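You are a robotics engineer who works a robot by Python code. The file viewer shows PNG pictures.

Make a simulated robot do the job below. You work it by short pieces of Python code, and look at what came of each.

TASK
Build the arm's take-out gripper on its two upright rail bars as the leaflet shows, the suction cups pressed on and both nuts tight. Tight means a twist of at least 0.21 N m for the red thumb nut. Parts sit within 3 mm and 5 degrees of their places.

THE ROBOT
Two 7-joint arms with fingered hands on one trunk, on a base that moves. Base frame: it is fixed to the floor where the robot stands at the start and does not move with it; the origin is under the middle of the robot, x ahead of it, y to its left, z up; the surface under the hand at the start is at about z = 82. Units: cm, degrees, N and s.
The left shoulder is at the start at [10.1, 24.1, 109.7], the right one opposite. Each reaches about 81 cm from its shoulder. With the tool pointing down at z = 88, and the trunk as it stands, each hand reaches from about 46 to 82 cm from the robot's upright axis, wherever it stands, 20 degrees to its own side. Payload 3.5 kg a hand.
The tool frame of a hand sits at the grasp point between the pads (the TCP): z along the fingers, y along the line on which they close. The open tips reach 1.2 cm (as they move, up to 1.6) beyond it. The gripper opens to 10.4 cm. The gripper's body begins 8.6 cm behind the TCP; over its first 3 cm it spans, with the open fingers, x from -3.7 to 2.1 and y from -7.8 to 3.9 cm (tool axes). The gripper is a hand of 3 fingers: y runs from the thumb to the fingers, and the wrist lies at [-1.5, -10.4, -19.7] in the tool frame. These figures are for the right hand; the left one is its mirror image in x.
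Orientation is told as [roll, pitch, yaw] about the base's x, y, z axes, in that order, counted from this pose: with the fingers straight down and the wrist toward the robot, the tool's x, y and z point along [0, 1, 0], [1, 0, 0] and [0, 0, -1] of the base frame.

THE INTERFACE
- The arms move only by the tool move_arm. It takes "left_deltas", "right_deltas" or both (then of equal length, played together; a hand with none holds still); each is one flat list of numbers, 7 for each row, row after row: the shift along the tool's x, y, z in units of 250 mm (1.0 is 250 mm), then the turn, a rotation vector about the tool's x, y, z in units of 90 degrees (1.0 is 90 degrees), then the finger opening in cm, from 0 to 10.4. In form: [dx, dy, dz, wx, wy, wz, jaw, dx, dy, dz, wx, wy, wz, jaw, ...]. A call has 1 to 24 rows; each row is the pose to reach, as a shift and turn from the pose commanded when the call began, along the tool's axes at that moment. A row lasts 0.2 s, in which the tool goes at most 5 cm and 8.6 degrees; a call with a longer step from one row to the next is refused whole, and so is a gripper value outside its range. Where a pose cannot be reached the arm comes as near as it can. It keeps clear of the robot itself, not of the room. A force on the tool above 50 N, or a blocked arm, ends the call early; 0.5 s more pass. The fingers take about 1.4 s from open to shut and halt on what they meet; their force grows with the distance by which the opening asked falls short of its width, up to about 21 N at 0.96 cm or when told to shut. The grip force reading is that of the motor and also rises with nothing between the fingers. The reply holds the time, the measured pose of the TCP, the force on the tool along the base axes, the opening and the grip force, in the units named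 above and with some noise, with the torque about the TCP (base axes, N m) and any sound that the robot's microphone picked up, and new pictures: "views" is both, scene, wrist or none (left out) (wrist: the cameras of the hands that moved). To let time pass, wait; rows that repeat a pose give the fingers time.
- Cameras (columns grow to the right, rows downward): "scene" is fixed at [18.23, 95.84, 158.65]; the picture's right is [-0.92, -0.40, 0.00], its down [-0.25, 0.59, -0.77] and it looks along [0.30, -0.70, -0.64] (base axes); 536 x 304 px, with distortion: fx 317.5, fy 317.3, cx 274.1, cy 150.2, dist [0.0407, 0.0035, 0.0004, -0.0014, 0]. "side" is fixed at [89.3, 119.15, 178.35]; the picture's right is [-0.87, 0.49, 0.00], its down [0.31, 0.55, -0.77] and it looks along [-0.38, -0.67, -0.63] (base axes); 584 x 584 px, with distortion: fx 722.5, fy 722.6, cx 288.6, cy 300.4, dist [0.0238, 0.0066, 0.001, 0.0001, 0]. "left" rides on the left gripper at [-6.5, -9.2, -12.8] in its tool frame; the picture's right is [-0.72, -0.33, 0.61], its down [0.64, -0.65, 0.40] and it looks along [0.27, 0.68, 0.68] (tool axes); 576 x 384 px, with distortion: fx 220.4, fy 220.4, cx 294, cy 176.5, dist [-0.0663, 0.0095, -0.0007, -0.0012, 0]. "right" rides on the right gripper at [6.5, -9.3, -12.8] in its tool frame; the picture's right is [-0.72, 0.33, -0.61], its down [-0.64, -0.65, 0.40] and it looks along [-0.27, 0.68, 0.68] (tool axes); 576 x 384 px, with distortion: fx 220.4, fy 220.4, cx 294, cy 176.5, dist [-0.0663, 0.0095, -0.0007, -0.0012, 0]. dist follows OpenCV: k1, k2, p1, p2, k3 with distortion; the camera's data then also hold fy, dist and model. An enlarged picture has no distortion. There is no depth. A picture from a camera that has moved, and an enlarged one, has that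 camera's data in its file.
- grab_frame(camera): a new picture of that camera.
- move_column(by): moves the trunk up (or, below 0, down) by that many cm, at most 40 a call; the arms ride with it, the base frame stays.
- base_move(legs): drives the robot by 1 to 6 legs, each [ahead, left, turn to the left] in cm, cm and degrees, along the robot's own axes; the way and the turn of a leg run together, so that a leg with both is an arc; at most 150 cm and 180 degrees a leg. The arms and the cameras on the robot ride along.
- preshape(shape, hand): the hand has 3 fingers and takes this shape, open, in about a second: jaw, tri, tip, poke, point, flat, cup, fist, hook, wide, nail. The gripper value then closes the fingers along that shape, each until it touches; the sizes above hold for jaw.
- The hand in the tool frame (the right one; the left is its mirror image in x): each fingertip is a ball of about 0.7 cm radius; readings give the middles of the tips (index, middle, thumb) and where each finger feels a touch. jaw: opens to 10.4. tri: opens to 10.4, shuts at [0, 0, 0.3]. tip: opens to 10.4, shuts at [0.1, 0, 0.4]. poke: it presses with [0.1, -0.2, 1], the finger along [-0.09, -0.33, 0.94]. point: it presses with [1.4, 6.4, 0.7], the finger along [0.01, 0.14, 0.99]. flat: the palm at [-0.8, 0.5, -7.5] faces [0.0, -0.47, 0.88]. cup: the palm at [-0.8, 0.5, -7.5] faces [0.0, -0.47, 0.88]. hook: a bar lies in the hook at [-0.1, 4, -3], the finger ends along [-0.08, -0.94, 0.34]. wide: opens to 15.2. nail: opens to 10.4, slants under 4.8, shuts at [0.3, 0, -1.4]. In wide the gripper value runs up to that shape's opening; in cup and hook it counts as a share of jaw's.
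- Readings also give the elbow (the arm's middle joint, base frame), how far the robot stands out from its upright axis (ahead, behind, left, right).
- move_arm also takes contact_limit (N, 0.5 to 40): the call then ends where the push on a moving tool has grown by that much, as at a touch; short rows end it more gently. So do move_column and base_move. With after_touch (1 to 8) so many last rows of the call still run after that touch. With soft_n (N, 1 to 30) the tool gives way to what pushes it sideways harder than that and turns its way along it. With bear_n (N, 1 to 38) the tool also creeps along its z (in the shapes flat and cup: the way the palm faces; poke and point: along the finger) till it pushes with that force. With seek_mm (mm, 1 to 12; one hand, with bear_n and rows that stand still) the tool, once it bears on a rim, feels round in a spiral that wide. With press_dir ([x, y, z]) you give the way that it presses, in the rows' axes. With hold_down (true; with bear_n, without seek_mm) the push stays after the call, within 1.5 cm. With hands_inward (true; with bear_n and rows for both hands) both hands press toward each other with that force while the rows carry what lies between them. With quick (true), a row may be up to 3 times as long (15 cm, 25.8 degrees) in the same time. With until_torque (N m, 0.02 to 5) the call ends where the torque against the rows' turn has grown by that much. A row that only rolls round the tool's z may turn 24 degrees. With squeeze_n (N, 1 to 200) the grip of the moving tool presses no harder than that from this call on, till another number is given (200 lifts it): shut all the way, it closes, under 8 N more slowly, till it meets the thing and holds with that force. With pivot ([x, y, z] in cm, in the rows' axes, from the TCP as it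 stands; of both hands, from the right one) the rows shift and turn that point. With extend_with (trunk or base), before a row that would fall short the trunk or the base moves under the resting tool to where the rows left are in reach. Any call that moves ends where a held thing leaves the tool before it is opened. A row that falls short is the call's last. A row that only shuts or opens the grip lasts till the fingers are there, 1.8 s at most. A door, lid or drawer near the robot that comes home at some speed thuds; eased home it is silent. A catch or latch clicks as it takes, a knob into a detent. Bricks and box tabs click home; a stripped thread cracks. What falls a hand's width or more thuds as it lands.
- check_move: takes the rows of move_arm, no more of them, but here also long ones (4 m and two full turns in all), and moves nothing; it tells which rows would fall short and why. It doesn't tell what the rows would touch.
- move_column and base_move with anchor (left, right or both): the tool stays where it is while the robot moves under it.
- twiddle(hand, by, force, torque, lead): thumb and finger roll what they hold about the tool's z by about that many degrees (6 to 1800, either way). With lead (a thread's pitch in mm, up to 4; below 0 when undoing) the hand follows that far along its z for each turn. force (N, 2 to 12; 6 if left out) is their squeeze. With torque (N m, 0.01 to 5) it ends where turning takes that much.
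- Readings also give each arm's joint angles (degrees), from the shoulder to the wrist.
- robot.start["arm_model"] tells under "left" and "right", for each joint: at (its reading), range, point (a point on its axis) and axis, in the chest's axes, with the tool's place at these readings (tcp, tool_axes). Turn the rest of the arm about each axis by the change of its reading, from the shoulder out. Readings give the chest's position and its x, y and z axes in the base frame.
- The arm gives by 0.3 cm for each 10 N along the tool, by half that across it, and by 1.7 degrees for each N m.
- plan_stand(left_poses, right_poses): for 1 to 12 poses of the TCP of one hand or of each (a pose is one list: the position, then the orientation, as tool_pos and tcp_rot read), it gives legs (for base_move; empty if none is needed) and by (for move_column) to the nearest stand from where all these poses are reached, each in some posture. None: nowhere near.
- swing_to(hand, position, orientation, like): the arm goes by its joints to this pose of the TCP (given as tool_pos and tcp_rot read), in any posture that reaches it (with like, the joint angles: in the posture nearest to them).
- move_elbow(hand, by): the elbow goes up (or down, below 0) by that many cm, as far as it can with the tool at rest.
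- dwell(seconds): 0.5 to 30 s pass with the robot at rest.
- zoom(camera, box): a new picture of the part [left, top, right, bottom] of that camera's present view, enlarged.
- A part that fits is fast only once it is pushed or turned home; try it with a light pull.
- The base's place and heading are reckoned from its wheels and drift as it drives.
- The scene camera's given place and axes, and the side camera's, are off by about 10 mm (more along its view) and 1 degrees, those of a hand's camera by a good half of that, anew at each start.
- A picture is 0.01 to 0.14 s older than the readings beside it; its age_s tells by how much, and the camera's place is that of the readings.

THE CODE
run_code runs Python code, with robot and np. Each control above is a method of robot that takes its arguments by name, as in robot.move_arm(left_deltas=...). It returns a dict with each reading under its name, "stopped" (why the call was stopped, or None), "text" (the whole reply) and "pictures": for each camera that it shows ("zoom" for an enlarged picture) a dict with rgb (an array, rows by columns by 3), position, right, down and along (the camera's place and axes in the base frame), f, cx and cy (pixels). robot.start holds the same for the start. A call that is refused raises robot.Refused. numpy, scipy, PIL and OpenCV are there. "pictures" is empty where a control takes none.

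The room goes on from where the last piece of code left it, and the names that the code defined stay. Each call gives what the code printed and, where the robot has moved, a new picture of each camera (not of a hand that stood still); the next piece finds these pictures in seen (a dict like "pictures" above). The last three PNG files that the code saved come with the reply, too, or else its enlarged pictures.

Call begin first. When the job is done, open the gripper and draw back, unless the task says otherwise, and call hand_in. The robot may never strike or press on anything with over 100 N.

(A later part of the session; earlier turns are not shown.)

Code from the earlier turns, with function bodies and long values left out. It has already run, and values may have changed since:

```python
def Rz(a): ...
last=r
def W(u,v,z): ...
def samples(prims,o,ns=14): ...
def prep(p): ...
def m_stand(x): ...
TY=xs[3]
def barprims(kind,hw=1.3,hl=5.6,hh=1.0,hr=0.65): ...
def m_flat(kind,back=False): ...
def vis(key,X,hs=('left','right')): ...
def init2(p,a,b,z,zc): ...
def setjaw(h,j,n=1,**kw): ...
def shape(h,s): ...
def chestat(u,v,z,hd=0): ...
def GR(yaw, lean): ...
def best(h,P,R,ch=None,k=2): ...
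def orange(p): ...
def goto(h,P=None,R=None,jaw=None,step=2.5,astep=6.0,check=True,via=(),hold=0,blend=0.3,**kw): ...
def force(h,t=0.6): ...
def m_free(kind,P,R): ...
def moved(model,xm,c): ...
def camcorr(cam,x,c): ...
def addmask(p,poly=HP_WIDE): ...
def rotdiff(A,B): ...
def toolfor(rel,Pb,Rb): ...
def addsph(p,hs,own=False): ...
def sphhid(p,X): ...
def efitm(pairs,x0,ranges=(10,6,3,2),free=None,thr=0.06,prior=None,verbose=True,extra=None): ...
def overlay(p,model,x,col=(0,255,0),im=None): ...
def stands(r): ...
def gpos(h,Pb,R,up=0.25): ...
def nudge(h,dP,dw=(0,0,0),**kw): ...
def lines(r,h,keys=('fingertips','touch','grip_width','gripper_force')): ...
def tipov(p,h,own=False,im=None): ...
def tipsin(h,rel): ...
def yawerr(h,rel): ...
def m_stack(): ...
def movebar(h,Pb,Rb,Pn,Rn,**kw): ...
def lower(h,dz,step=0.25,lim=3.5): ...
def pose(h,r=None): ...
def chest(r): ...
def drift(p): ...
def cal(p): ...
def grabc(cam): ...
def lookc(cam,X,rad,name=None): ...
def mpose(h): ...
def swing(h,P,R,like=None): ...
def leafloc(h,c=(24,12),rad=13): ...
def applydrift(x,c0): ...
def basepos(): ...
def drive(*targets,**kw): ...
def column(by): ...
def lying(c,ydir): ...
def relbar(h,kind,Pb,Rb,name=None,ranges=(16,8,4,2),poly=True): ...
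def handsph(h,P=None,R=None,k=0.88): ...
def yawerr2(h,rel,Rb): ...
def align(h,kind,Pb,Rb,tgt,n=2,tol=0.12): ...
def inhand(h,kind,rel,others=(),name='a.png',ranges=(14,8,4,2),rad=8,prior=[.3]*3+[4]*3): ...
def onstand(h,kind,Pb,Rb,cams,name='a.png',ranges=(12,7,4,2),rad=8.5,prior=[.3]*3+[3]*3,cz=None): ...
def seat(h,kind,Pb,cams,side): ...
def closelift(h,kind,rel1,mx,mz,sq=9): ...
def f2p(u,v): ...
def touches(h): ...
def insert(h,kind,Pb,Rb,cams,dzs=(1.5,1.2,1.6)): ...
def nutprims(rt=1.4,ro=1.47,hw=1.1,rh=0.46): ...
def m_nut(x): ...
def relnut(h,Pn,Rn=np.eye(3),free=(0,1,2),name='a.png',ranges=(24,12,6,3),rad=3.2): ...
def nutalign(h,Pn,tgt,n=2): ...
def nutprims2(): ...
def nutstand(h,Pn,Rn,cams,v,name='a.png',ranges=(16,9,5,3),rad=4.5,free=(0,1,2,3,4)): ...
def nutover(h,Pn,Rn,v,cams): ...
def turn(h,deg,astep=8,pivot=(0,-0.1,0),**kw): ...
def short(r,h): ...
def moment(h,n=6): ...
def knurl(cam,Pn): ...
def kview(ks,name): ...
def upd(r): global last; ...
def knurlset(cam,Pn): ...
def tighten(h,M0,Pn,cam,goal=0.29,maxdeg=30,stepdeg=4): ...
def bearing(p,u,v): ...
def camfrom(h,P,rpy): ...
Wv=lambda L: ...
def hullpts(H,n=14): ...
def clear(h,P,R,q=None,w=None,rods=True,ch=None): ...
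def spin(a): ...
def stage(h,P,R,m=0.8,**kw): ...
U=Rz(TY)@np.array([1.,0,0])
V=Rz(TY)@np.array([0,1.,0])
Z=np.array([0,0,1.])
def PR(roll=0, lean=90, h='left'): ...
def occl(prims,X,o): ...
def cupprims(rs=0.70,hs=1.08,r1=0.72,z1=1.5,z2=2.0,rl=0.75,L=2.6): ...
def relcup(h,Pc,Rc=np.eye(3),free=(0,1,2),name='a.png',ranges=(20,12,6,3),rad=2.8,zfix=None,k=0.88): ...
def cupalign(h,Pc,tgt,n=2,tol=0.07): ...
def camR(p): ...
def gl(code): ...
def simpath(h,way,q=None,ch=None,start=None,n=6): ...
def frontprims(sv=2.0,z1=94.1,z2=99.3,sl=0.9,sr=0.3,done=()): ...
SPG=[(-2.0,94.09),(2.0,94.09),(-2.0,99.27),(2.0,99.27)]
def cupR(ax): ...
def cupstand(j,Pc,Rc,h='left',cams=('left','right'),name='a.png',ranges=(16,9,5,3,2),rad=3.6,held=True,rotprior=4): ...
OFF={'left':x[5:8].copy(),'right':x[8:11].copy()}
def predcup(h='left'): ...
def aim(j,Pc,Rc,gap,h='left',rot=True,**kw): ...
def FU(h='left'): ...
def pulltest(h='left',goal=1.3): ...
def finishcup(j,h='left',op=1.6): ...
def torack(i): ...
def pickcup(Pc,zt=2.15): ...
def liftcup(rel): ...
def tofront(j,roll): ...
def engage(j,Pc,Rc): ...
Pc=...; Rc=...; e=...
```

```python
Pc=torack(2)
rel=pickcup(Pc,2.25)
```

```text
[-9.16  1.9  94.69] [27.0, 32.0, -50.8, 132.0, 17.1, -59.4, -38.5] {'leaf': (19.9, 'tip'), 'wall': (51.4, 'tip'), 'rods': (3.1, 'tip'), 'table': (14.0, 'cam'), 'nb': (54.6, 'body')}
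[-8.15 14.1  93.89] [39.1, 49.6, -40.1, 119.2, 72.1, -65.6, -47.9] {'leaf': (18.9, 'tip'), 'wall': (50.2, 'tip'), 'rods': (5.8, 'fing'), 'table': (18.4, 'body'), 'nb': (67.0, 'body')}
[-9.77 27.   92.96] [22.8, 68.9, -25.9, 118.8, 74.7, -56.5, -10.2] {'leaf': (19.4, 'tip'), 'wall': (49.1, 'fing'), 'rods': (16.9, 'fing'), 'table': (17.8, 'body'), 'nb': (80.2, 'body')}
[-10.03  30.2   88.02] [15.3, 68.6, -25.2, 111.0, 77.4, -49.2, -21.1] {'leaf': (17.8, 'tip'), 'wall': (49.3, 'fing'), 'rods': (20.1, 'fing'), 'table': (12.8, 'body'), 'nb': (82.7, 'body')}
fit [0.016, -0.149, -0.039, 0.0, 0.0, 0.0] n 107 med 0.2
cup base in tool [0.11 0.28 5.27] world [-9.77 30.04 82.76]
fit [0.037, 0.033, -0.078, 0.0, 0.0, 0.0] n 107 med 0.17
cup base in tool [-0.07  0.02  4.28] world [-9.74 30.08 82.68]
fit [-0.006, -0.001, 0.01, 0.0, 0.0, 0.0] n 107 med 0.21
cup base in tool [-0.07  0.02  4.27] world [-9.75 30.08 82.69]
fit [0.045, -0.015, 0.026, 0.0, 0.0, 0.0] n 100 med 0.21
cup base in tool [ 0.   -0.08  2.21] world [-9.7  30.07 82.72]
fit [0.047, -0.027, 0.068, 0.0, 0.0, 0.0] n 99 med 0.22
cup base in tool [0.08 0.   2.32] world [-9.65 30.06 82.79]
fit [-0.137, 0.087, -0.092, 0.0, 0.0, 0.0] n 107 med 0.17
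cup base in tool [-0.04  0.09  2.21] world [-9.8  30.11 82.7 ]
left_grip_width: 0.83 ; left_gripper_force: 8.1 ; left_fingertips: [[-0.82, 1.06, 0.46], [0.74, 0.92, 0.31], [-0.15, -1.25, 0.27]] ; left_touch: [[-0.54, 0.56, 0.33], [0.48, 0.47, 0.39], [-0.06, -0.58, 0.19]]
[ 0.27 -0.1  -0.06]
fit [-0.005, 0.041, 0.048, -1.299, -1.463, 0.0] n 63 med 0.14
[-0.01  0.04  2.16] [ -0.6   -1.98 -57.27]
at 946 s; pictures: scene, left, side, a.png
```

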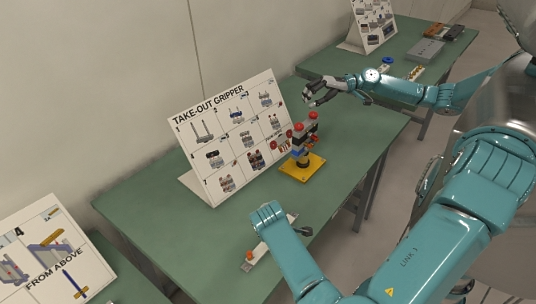

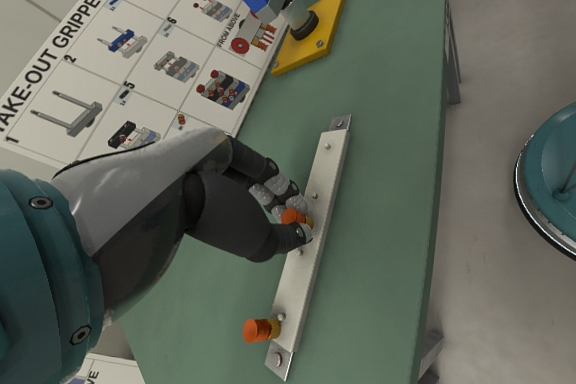

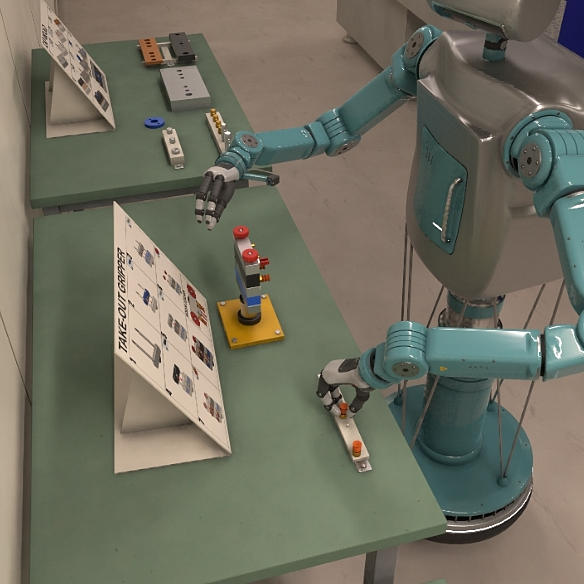

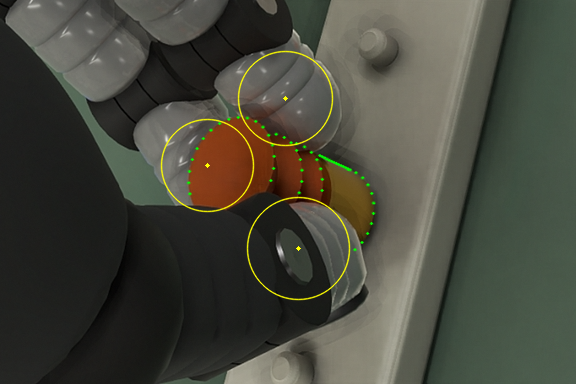

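```python
relC=liftcup(rel)
simpath('left',[(W(-10,23,94),GR(-45,0)),(W(-8.3,14,94),GR(-90,-20)),(W(-9.3,1,94),GR(-90,-50)),(W(-9.2,1,99.3),PR(-12)),(W(-8,2,99.3),PR(-12)),(W(-3.5,2,99.3),PR(-12))])
```

```text
[ 0.07  0.13 -0.49]
left_grip_width: 0.83 ; left_gripper_force: 7.5 ; left_fingertips: [[-0.82, 1.06, 0.46], [0.74, 0.92, 0.31], [-0.15, -1.25, 0.27]] ; left_touch: [[-0.52, 0.63, 0.26], [0.48, 0.49, 0.42], [-0.09, -0.61, 0.19]]
fit [-0.018, 0.016, 0.01, 0.362, 0.075, 0.0] n 63 med 0.07
[-0.02  0.02  2.15] [ -0.72  -1.63 -57.27]
[-10.  23.  94.] [ 31.  65. -34. 123.  69. -60.  -1.] margin 21 J4 err 0.0 {'rods': (12.9, 'fing'), 'table': (14.1, 'body'), 'leaf': (18.7, 'tip')}
[-8.3 14.  94. ] [ 46.  54. -49. 119.  74. -60. -45.] margin 21 J4 err 0.0 {'rods': (5.8, 'fing'), 'table': (18.5, 'body'), 'leaf': (19.1, 'tip')}
[-9.3  1.  94. ] [ 35.  35. -61. 131.  13. -57. -28.] margin 13 J4 err 0.0 {'rods': (2.7, 'tip'), 'table': (13.4, 'cam'), 'leaf': (19.2, 'tip')}
[-9.2  1.  99.3] [  1.  25. -45. 125. -56. -16. -13.] margin 12 J4 err 0.0 {'rods': (3.3, 'tip'), 'table': (7.1, 'cam'), 'leaf': (20.2, 'tip')}
[-8.   2.  99.3] [  4.  27. -45. 124. -57. -17.  -9.] margin 19 J4 err 0.0 {'rods': (2.6, 'tip'), 'table': (6.7, 'cam'), 'leaf': (21.4, 'th')}
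[-3.5  2.  99.3] [ 13.  27. -46. 117. -55. -17.  -4.] margin 21 J4 err 0.0 {'rods': (-0.8, 'tip'), 'table': (6.5, 'cam'), 'leaf': (17.5, 'th')}
at 949 s; pictures: scene, left, side, a.png
```

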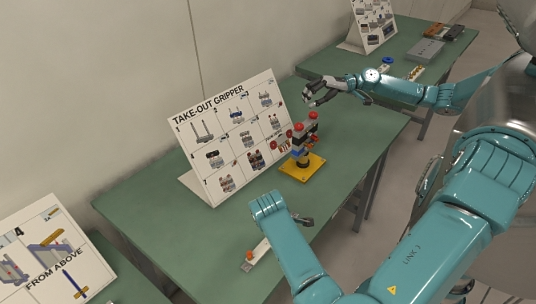

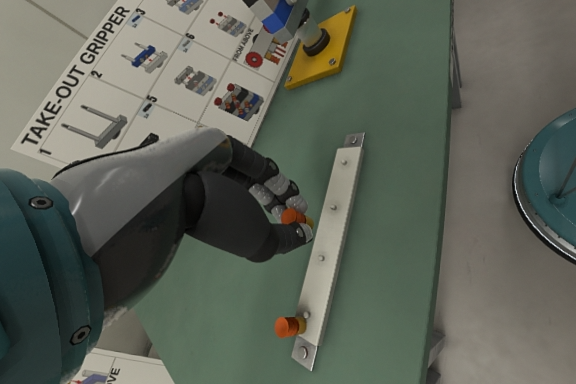

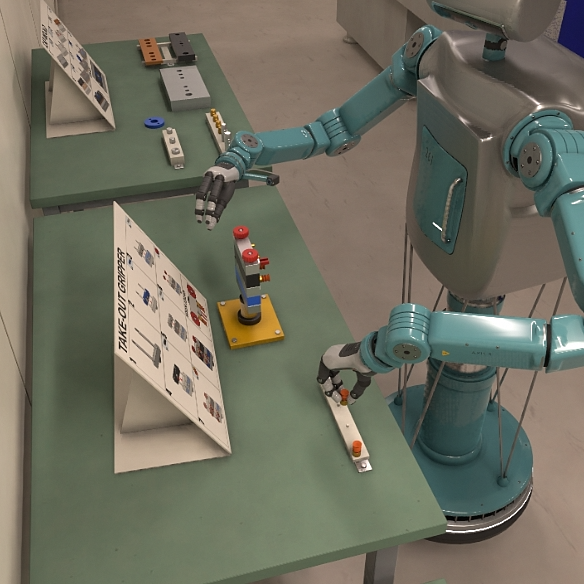

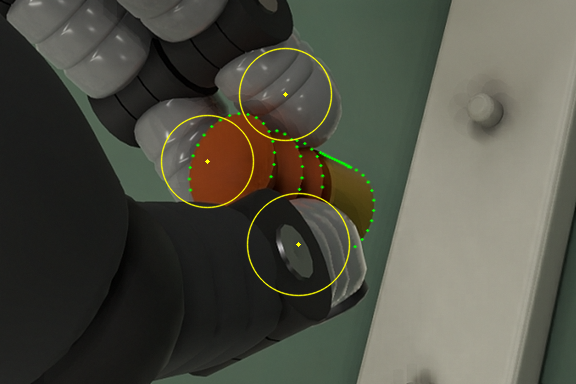

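```python
tofront(3,-12)
OFF['left']=Rz(TY)@np.array([0.3,0.25,0.1])
Pc,Rc,e=cupstand(3,*predcup(),rad=4.5,ranges=(20,12,6,3,2),name=None)
Pc,Rc,e=cupstand(3,*predcup(),rad=4.5,ranges=(20,12,6,3,2),name=None)
aim(3,Pc,Rc,2.2,step=1.0,contact_limit=2.5)
Pc,Rc,e=cupstand(3,*predcup(),ranges=(20,12,6,3,2),name=None)
Pc,Rc,e=cupstand(3,Pc,Rc)
```

```text
[-10.16  22.76  93.95] [26.9, 62.1, -27.8, 123.2, 67.1, -63.6, -2.2] {'leaf': (21.1, 'tip'), 'wall': (49.5, 'fing'), 'rods': (12.7, 'fing'), 'table': (18.7, 'body'), 'nb': (76.2, 'body')}
[-8.36 14.09 93.95] [39.1, 49.7, -40.3, 119.5, 71.9, -65.7, -47.7] {'leaf': (19.2, 'tip'), 'wall': (50.4, 'tip'), 'rods': (6.0, 'fing'), 'table': (18.4, 'body'), 'nb': (66.9, 'body')}
[-9.31  1.05 94.19] [28.1, 30.9, -53.2, 130.8, 15.4, -59.5, -36.8] {'leaf': (19.8, 'tip'), 'wall': (51.6, 'tip'), 'rods': (3.3, 'tip'), 'table': (13.6, 'cam'), 'nb': (53.7, 'body')}
[-9.05  1.02 99.17] [-3.2, 20.3, -39.0, 124.7, -39.2, -10.8, -32.9] {'leaf': (22.2, 'th'), 'wall': (52.0, 'th'), 'rods': (3.7, 'th'), 'table': (6.9, 'cam'), 'nb': (53.6, 'body')}
left_grip_width: 0.95 ; left_gripper_force: 8.5 ; left_fingertips: [[-0.82, 1.06, 0.46], [0.89, 0.87, 0.29], [0.05, -1.25, 0.22]] ; left_touch: [[-0.54, 0.73, 0.3], [0.56, 0.49, 0.25], [-0.07, -0.7, 0.21]]
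[-7.96  1.91 99.28] [-1.7, 21.6, -37.9, 124.2, -37.7, -10.7, -31.9] {'leaf': (21.3, 'th'), 'wall': (50.9, 'th'), 'rods': (2.6, 'th'), 'table': (6.7, 'cam'), 'nb': (54.5, 'body')}
cup base - seat (u,v,z) [-5.09  0.03 -0.1 ] axis tilt (v,z) deg [0.7 1.5] off {'left': [0.33, 0.22, 0.11], 'right': [0.11, -0.27, 0.06]}
cup base - seat (u,v,z) [-5.09  0.03 -0.1 ] axis tilt (v,z) deg [0.7 1.5] off {'left': [0.33, 0.22, 0.11], 'right': [0.11, -0.27, 0.06]}
cup base - seat (u,v,z) [-2.04  0.17 -0.01] axis tilt (v,z) deg [0.8 0.2] off {'left': [0.34, 0.03, -0.01], 'right': [0.12, -0.24, 0.05]}
cup base - seat (u,v,z) [-2.04  0.17 -0.01] axis tilt (v,z) deg [0.7 0.2] off {'left': [0.34, 0.03, -0.01], 'right': [0.12, -0.24, 0.05]}
at 959 s; pictures: scene, left, side, a.png
```

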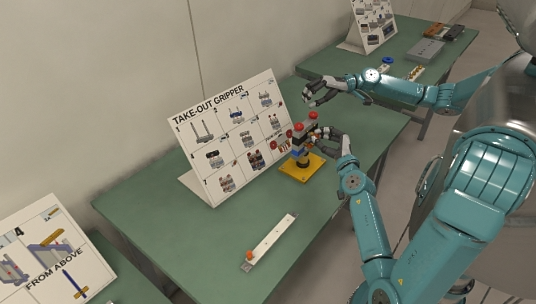

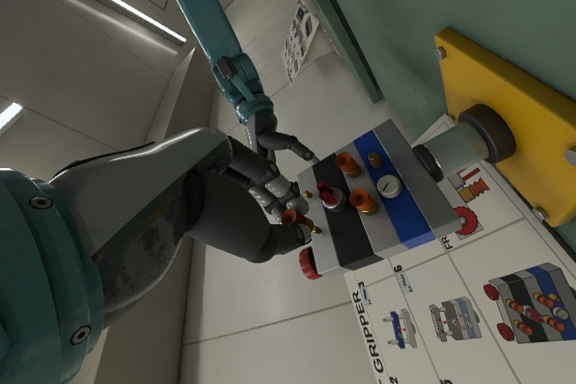

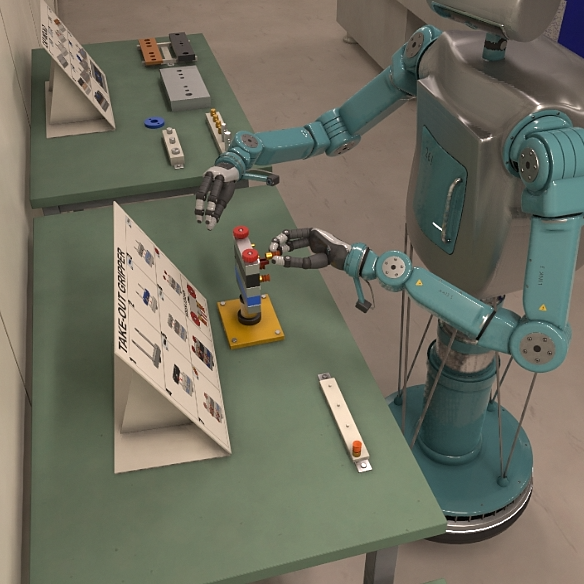

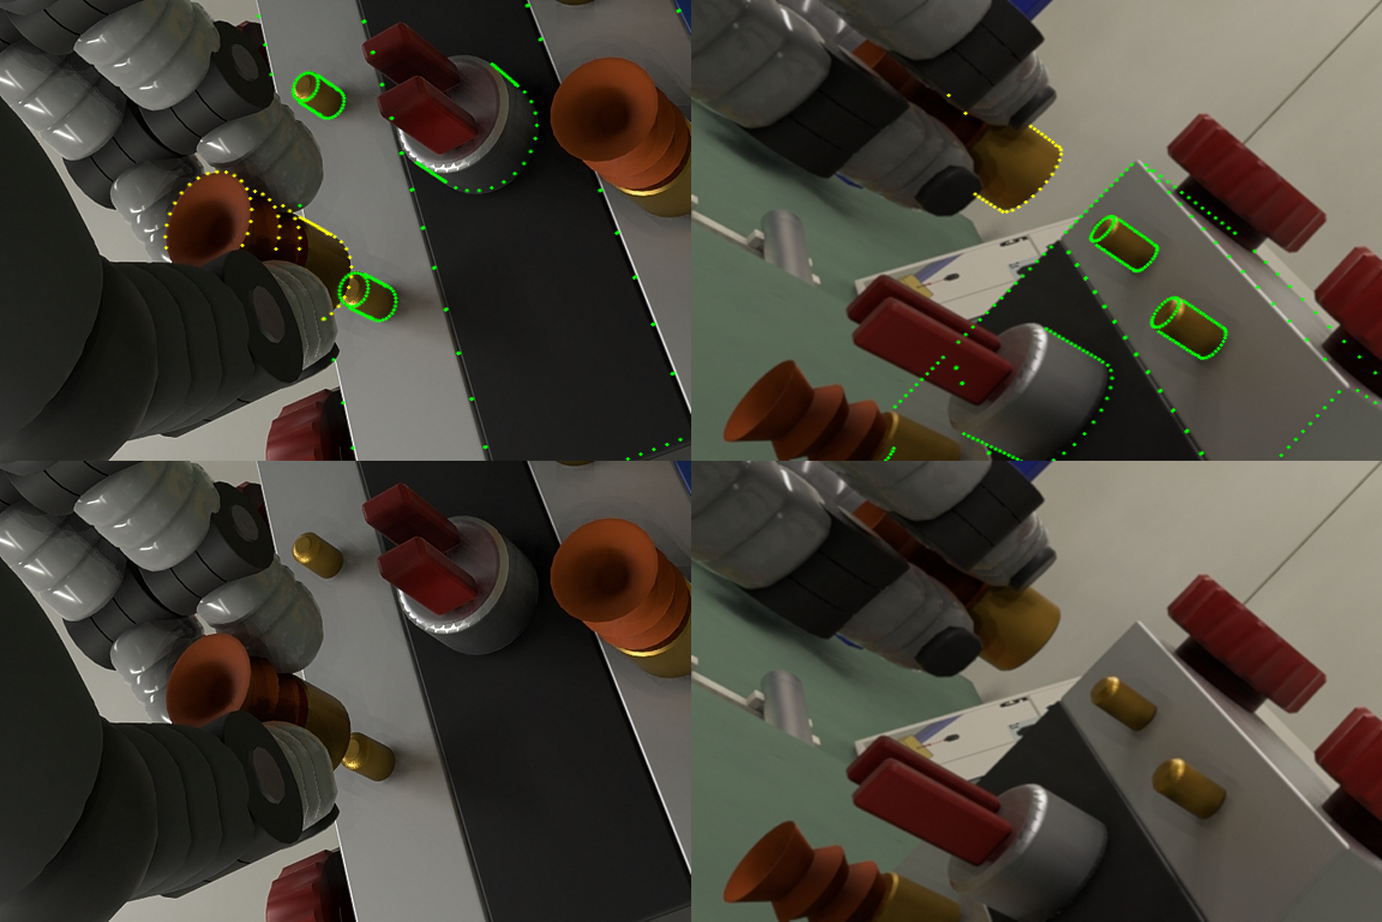

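```python
Pc,Rc,e=engage(3,Pc,Rc)
```

```text
cup base - seat (u,v,z) [-1.26 -0.15 -0.03] axis tilt (v,z) deg [0.7 0.1] off {'left': [0.35, 0.1, 0.08], 'right': [0.11, -0.25, 0.05]}
cup base - seat (u,v,z) [-1.08  0.06 -0.05] axis tilt (v,z) deg [0.9 0.1] off {'left': [0.33, 0.12, 0.13], 'right': [0.12, -0.25, 0.05]}
[ 0.2 -0.  -0.3]
left_grip_width: 0.72 ; left_gripper_force: 5.6 ; left_fingertips: [[-0.86, 0.88, 0.4], [0.91, 0.92, 0.4], [-0.01, -1.34, 0.28]] ; left_touch: [[-0.51, 0.62, 0.42], [0.46, 0.54, 0.43], [-0.16, -0.72, 0.28]]
cup base - seat (u,v,z) [-0.55 -0.03  0.01] axis tilt (v,z) deg [-2.1 -0.1] off {'left': [0.25, 0.18, 0.03], 'right': [0.11, -0.27, 0.06]}
at 963 s; pictures: scene, left, side, a.png
```

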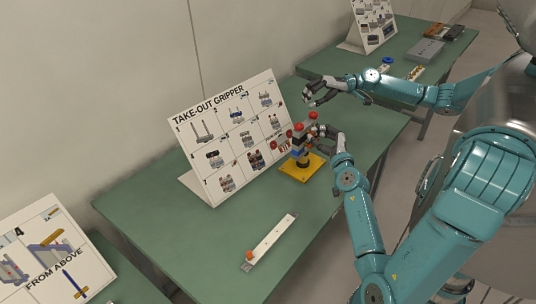

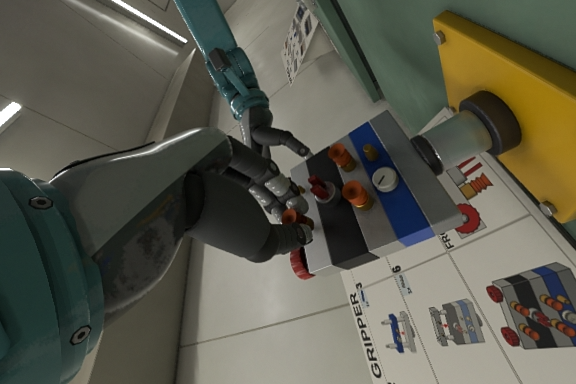

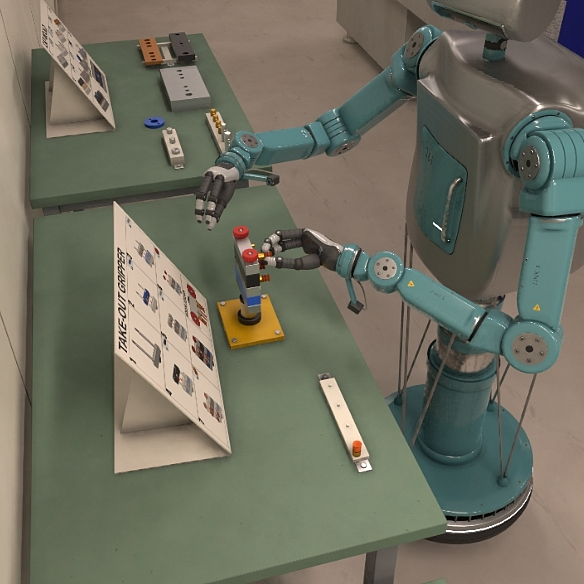

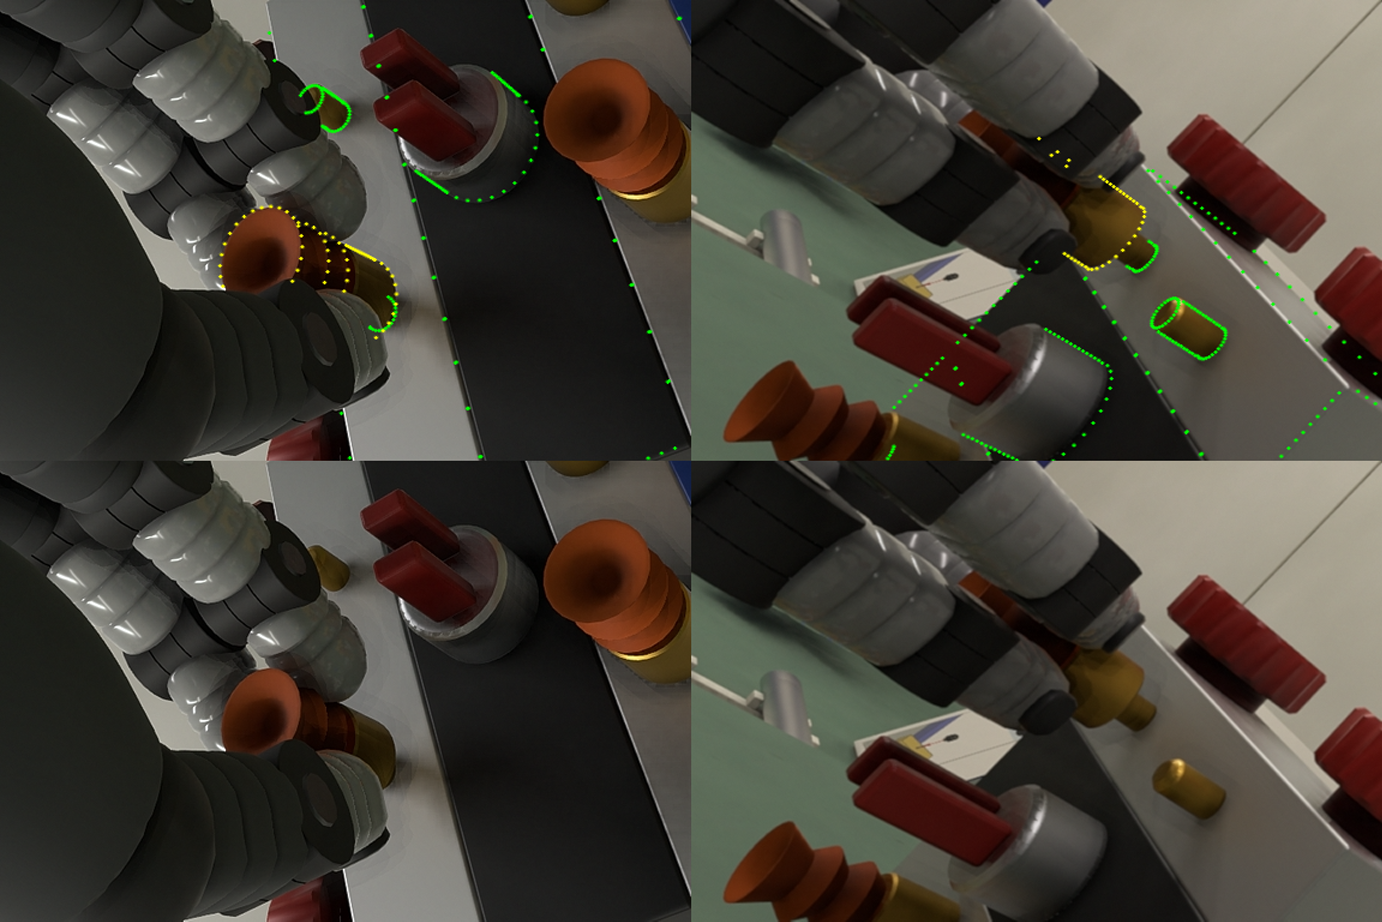

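```python
r=nudge('left',U*0.82-V*0.02,step=0.08,contact_limit=5)
print(FU()); lines(last,'left')
Pc,Rc,e=cupstand(3,W(-1.32,*SPG[3]),cupR(-U))
```

```text
NOTE ['heard: snap']
['heard: snap']
[-3.6  0.5 -0.4]
left_grip_width: 0.79 ; left_gripper_force: 7.9 ; left_fingertips: [[-0.86, 0.88, 0.4], [0.91, 0.92, 0.4], [-0.13, -1.25, 0.15]] ; left_touch: [[-0.49, 0.64, 0.3], [0.51, 0.5, 0.28], [-0.14, -0.65, 0.25]]
cup base - seat (u,v,z) [ 0.02 -0.04  0.  ] axis tilt (v,z) deg [-0.4  0.6] off {'left': [0.23, 0.28, 0.05], 'right': [0.1, -0.29, 0.06]}
at 966 s; pictures: scene, left, side, a.png
```

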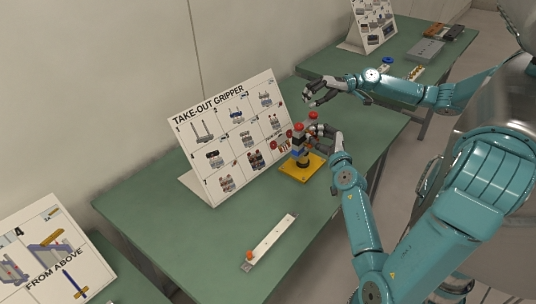

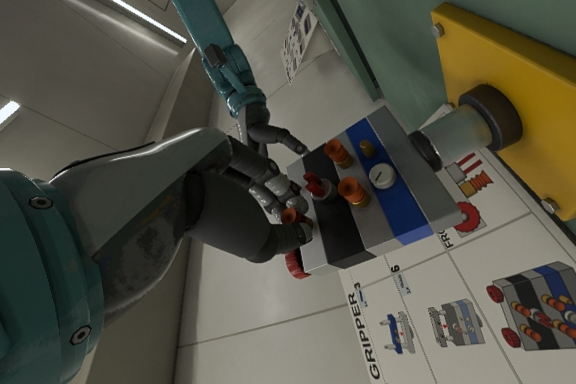

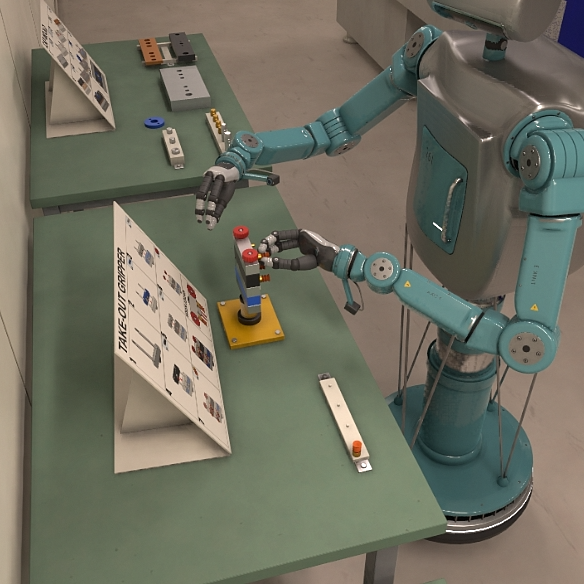

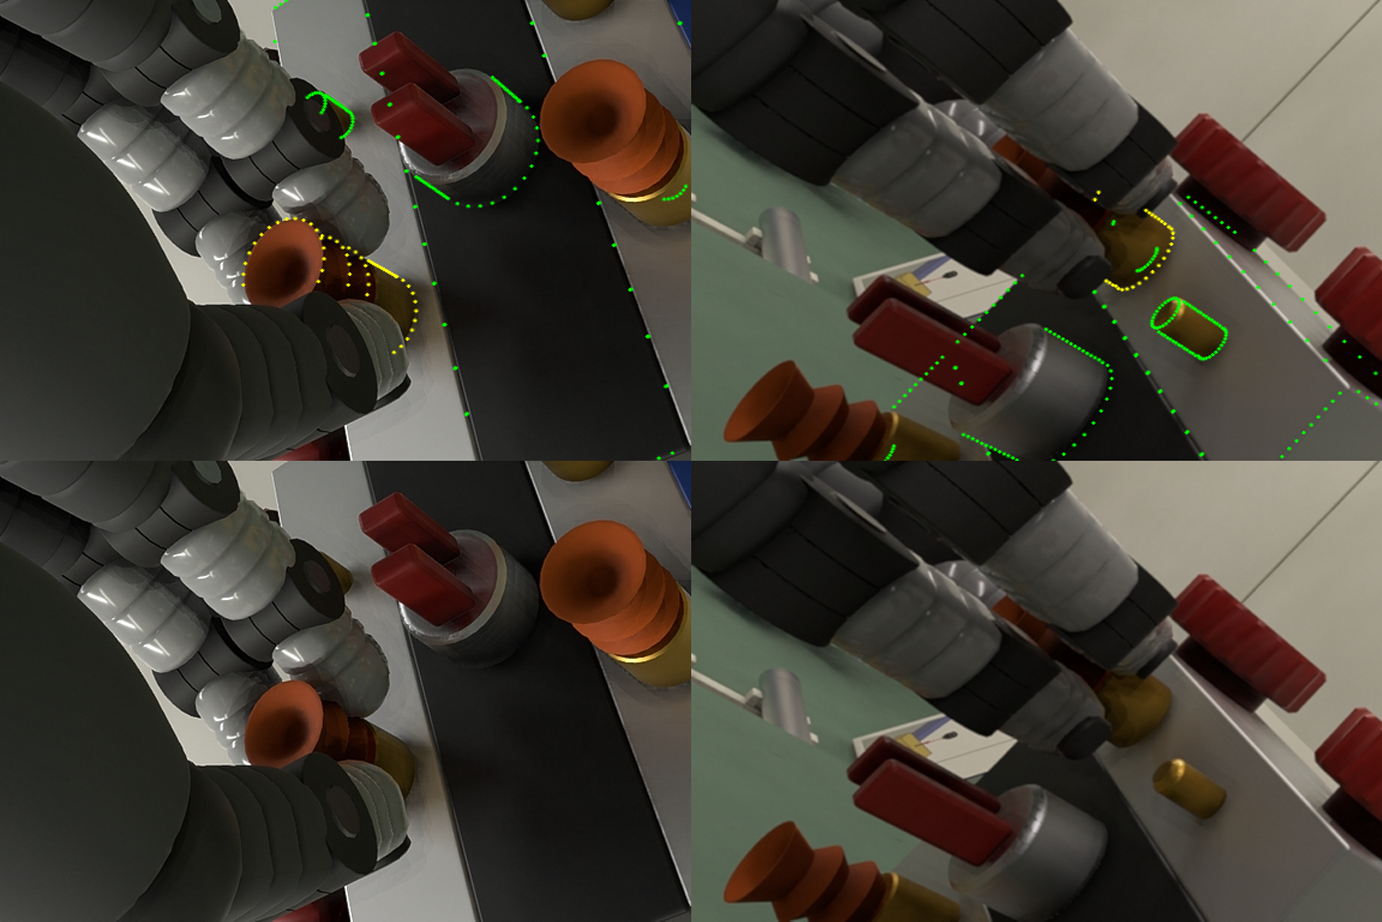

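```python
F=pulltest()
Pc,Rc,e=cupstand(3,W(-1.3,*SPG[3]),Rc,name=None)
if e[0]>-0.08: Pc,Rc,e=finishcup(3,op=1.6)
```

```text
back 1 [-3.4  1.  -0.5]
  back 2 [-1.2 -0.1 -0.1]
  back 3 [-0.  -0.3 -0.1]
  back 4 [ 1.  -1.4  0. ]
  back 5 [ 2.3 -0.8  0.2]
cup base - seat (u,v,z) [ 0.02 -0.04 -0.  ] axis tilt (v,z) deg [-0.6  0.7] off {'left': [0.18, 0.19, 0.15], 'right': [0.12, -0.25, 0.05]}
press [-3.4  0.5 -0.7]
left_grip_width: 1.48 ; left_gripper_force: 0.1 ; left_fingertips: [[-0.8, 1.56, 0.38], [0.88, 1.55, 0.46], [0.03, -1.61, 0.32]]
open [0.3 0.1 0.1]
back [-0.1 -0.1 -0.4]
cup base - seat (u,v,z) [0.03 0.03 0.  ] axis tilt (v,z) deg [ 0.1 -0.1] off {'left': [0.5, 0.05, 0.02], 'right': [0.14, -0.21, 0.05]}
at 979 s; pictures: scene, left, side, a.png
```

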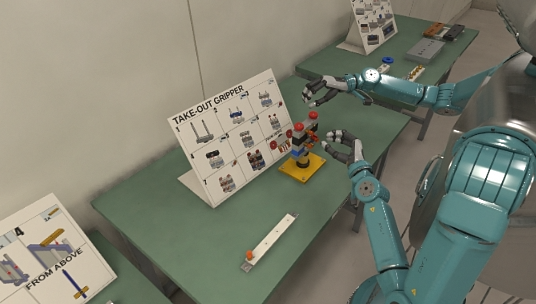

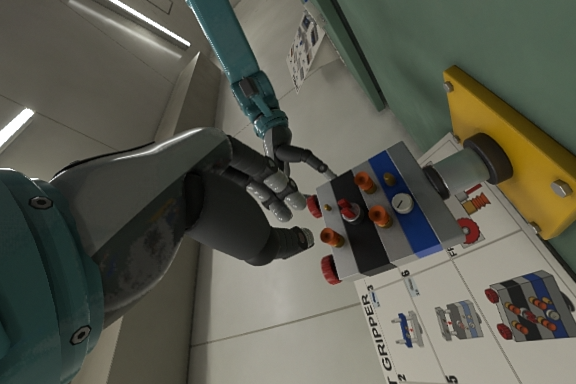

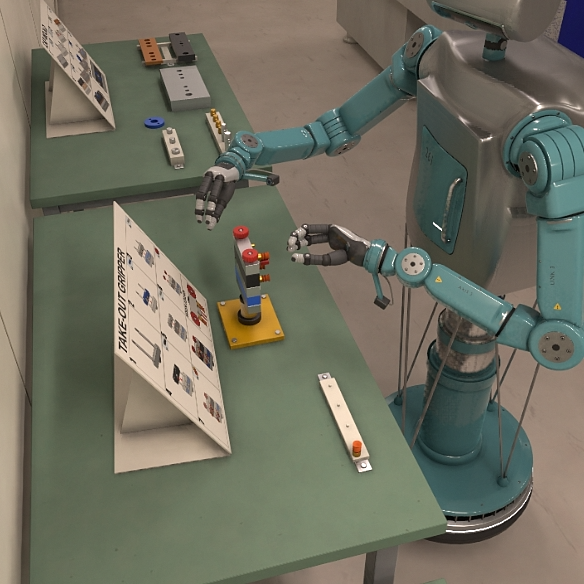

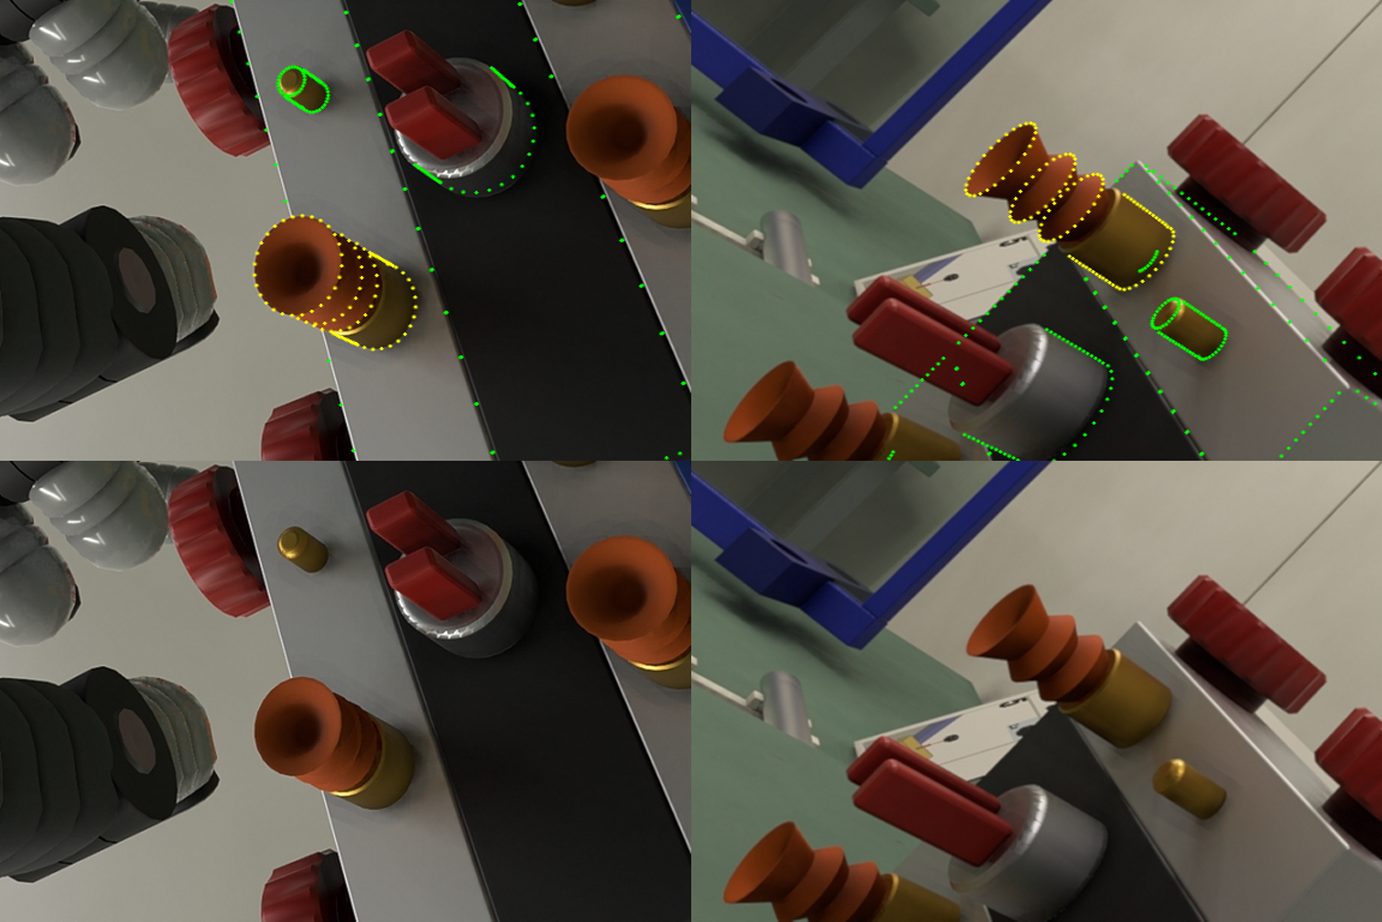

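```python
Pc=torack(3)
rel=pickcup(Pc,2.25)
simpath('left',[(W(-10,23,94),GR(-45,0)),(W(-8.3,14,94),GR(-90,-20)),(W(-9.3,1,94),GR(-90,-50)),(W(-9.2,-1,99.3),PR(40)),(W(-8,-2,99.3),PR(40)),(W(-3.5,-2,99.3),PR(40))])
```

```text
[-9.44  2.11 94.46] [30.5, 34.6, -55.1, 132.2, 16.0, -58.4, -34.0] {'leaf': (20.0, 'tip'), 'wall': (51.7, 'tip'), 'rods': (3.4, 'tip'), 'table': (13.9, 'cam'), 'nb': (54.8, 'body')}
[-8.31 14.04 94.09] [43.3, 52.7, -46.1, 119.6, 73.2, -61.4, -45.9] {'leaf': (19.2, 'tip'), 'wall': (50.4, 'tip'), 'rods': (5.9, 'fing'), 'table': (18.6, 'body'), 'nb': (66.9, 'body')}
[-9.63 35.68 92.88] [25.2, 82.3, -33.8, 107.1, 98.2, -45.5, -32.7] {'leaf': (19.8, 'tip'), 'wall': (48.9, 'fing'), 'rods': (25.5, 'fing'), 'table': (17.7, 'body'), 'nb': (88.7, 'upper')}
[-9.44 38.82 87.91] [21.2, 78.6, -34.8, 97.4, 102.8, -43.0, -45.4] {'leaf': (18.2, 'tip'), 'wall': (48.8, 'fing'), 'rods': (28.6, 'fing'), 'table': (12.7, 'body'), 'nb': (88.3, 'upper')}
fit [0.103, -0.054, -0.03, 0.0, 0.0, 0.0] n 107 med 0.06
cup base in tool [-0.05  0.26  5.23] world [-9.31 38.65 82.77]
fit [-0.124, -0.008, -0.088, 0.0, 0.0, 0.0] n 107 med 0.23
cup base in tool [0.01 0.04 4.25] world [-9.43 38.61 82.68]
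fit [-0.009, 0.0, 0.002, 0.0, 0.0, 0.0] n 106 med 0.2
cup base in tool [0.   0.04 4.24] world [-9.44 38.61 82.68]
fit [0.207, 0.028, -0.01, 0.0, 0.0, 0.0] n 94 med 0.22
cup base in tool [ 0.12 -0.06  2.27] world [-9.24 38.69 82.67]
fit [-0.125, -0.003, 0.082, 0.0, 0.0, 0.0] n 107 med 0.23
cup base in tool [-0.01 -0.05  2.28] world [-9.36 38.65 82.76]
left_grip_width: 0.49 ; left_gripper_force: 5.6 ; left_fingertips: [[-0.93, 0.82, 0.38], [0.94, 0.96, 0.41], [-0.01, -1.26, 0.28]] ; left_touch: [[-0.47, 0.37, 0.43], [0.52, 0.43, 0.36], [-0.01, -0.73, 0.26]]
[0.19 0.13 0.25]
fit [0.058, 0.076, 0.004, 1.517, -1.046, 0.0] n 62 med 0.2
[ 0.08 -0.11  2.29] [ -1.75   0.86 -57.27]
[-10.  23.  94.] [ 35.  68. -39. 123.  69. -57.  -0.] margin 21 J4 err 0.0 {'rods': (12.9, 'fing'), 'table': (11.3, 'body'), 'leaf': (18.1, 'tip')}
[-8.3 14.  94. ] [ 48.  55. -52. 119.  75. -58. -45.] margin 21 J4 err 0.0 {'rods': (5.8, 'fing'), 'table': (18.5, 'body'), 'leaf': (19.1, 'tip')}
[-9.3  1.  94. ] [ 36.  35. -62. 131.  13. -57. -27.] margin 13 J4 err 0.0 {'rods': (2.7, 'tip'), 'table': (13.4, 'cam'), 'leaf': (19.2, 'tip')}
[-9.2 -1.  99.3] [ 46.  28. -83. 133. -16. -75. -58.] margin 11 J4 err 0.0 {'rods': (3.4, 'tip'), 'table': (13.8, 'cam'), 'leaf': (20.1, 'tip')}
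[-8.  -2.  99.3] [ 44.  26. -80. 130. -15. -73. -61.] margin 12 J4 err 0.0 {'rods': (2.6, 'tip'), 'table': (14.4, 'body'), 'leaf': (20.8, 'tip')}
[-3.5 -2.  99.3] [ 46.  25. -75. 123.  -9. -66. -63.] margin 15 J4 err 0.0 {'rods': (-0.8, 'tip'), 'table': (14.4, 'body'), 'leaf': (16.8, 'tip')}
at 992 s; pictures: scene, left, side, a.png
```

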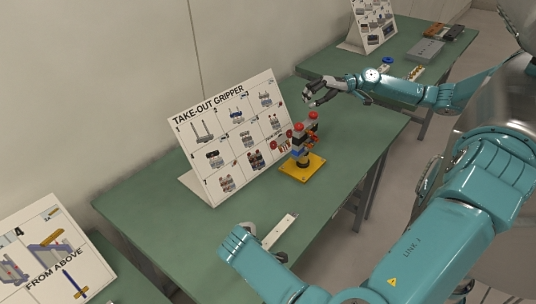

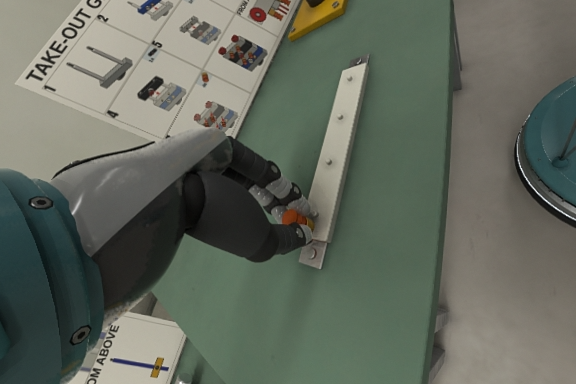

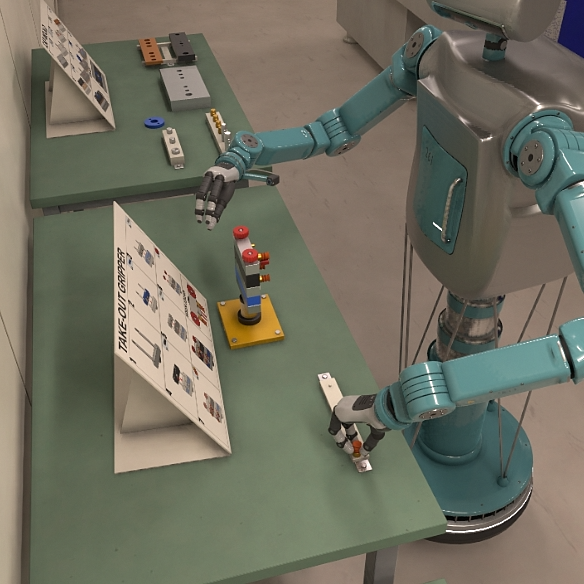

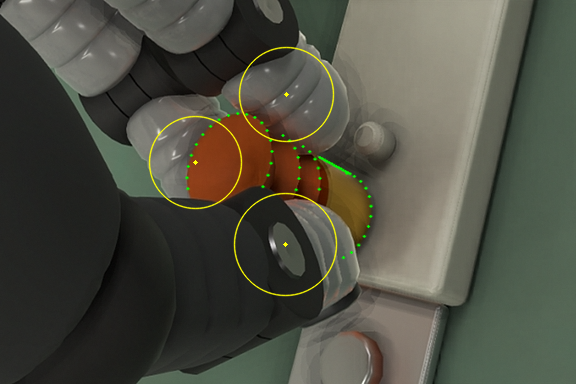

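```python
relC=liftcup(rel)
assert 'left_touch' in last and abs(relC[0][2]-2.25)<0.3
tofront(2,38)
OFF['left']=Rz(TY)@np.array([0.5,0.1,0.25])
Pc,Rc,e=cupstand(2,*predcup(),rad=4.5,ranges=(20,12,6,3,2),name=None)
Pc,Rc,e=cupstand(2,*predcup(),rad=4.5,ranges=(20,12,6,3,2),name=None)
aim(2,Pc,Rc,2.2,step=1.0,contact_limit=2.5)
Pc,Rc,e=cupstand(2,*predcup(),ranges=(20,12,6,3,2),name=None)
Pc,Rc,e=cupstand(2,Pc,Rc)
```

```text
[-0.26  0.06  0.12]
left_grip_width: 0.49 ; left_gripper_force: 5.4 ; left_fingertips: [[-0.93, 0.82, 0.38], [0.94, 0.96, 0.41], [-0.01, -1.26, 0.28]] ; left_touch: [[-0.53, 0.41, 0.5], [0.53, 0.51, 0.47], [0.02, -0.68, 0.33]]
fit [-0.011, 0.015, -0.012, 0.467, 0.48, 0.0] n 61 med 0.05
[ 0.08 -0.12  2.3 ] [ -1.57   1.5  -57.26]
[-9.92 22.78 93.97] [33.8, 66.7, -37.4, 122.8, 68.9, -58.0, -0.3] {'leaf': (20.9, 'tip'), 'wall': (49.2, 'fing'), 'rods': (12.7, 'fing'), 'table': (18.8, 'body'), 'nb': (76.2, 'body')}
[-8.4  14.08 93.97] [43.9, 52.7, -46.8, 119.3, 73.6, -61.4, -45.9] {'leaf': (19.2, 'tip'), 'wall': (50.5, 'tip'), 'rods': (6.0, 'fing'), 'table': (18.5, 'body'), 'nb': (66.9, 'body')}
[-9.29  1.04 93.82] [31.4, 32.8, -57.5, 130.5, 13.5, -58.3, -32.0] {'leaf': (19.6, 'tip'), 'wall': (51.5, 'tip'), 'rods': (3.2, 'tip'), 'table': (13.3, 'cam'), 'nb': (53.6, 'body')}
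[-9.06 -1.02 99.28] [41.8, 27.6, -79.1, 132.8, -16.9, -72.3, -59.8] {'leaf': (21.9, 'tip'), 'wall': (52.0, 'th'), 'rods': (3.7, 'th'), 'table': (14.4, 'body'), 'nb': (50.9, 'body')}
left_grip_width: 0.4 ; left_gripper_force: 5.8 ; left_fingertips: [[-0.9, 0.7, 0.4], [0.97, 0.88, 0.45], [-0.07, -1.3, 0.29]] ; left_touch: [[-0.48, 0.41, 0.36], [0.43, 0.45, 0.41], [-0.03, -0.71, 0.36]]
[-8.02 -2.14 99.35] [42.8, 25.5, -78.5, 130.0, -15.7, -71.7, -60.0] {'leaf': (21.0, 'tip'), 'wall': (50.9, 'tip'), 'rods': (2.6, 'tip'), 'table': (14.3, 'upper'), 'nb': (49.9, 'body')}
cup base - seat (u,v,z) [-4.96 -0.05 -0.08] axis tilt (v,z) deg [-2.   1.1] off {'left': [0.42, 0.1, 0.32], 'right': [0.12, -0.22, 0.05]}
cup base - seat (u,v,z) [-4.96 -0.06 -0.08] axis tilt (v,z) deg [-2.1  0.9] off {'left': [0.43, 0.09, 0.32], 'right': [0.12, -0.23, 0.05]}
cup base - seat (u,v,z) [-2.14  0.02  0.08] axis tilt (v,z) deg [-0.5  0.6] off {'left': [0.44, 0.17, 0.37], 'right': [0.14, -0.22, 0.04]}
cup base - seat (u,v,z) [-2.14  0.02  0.08] axis tilt (v,z) deg [-0.5  0.6] off {'left': [0.43, 0.17, 0.37], 'right': [0.13, -0.22, 0.05]}
at 1007 s; pictures: scene, left, side, a.png
```

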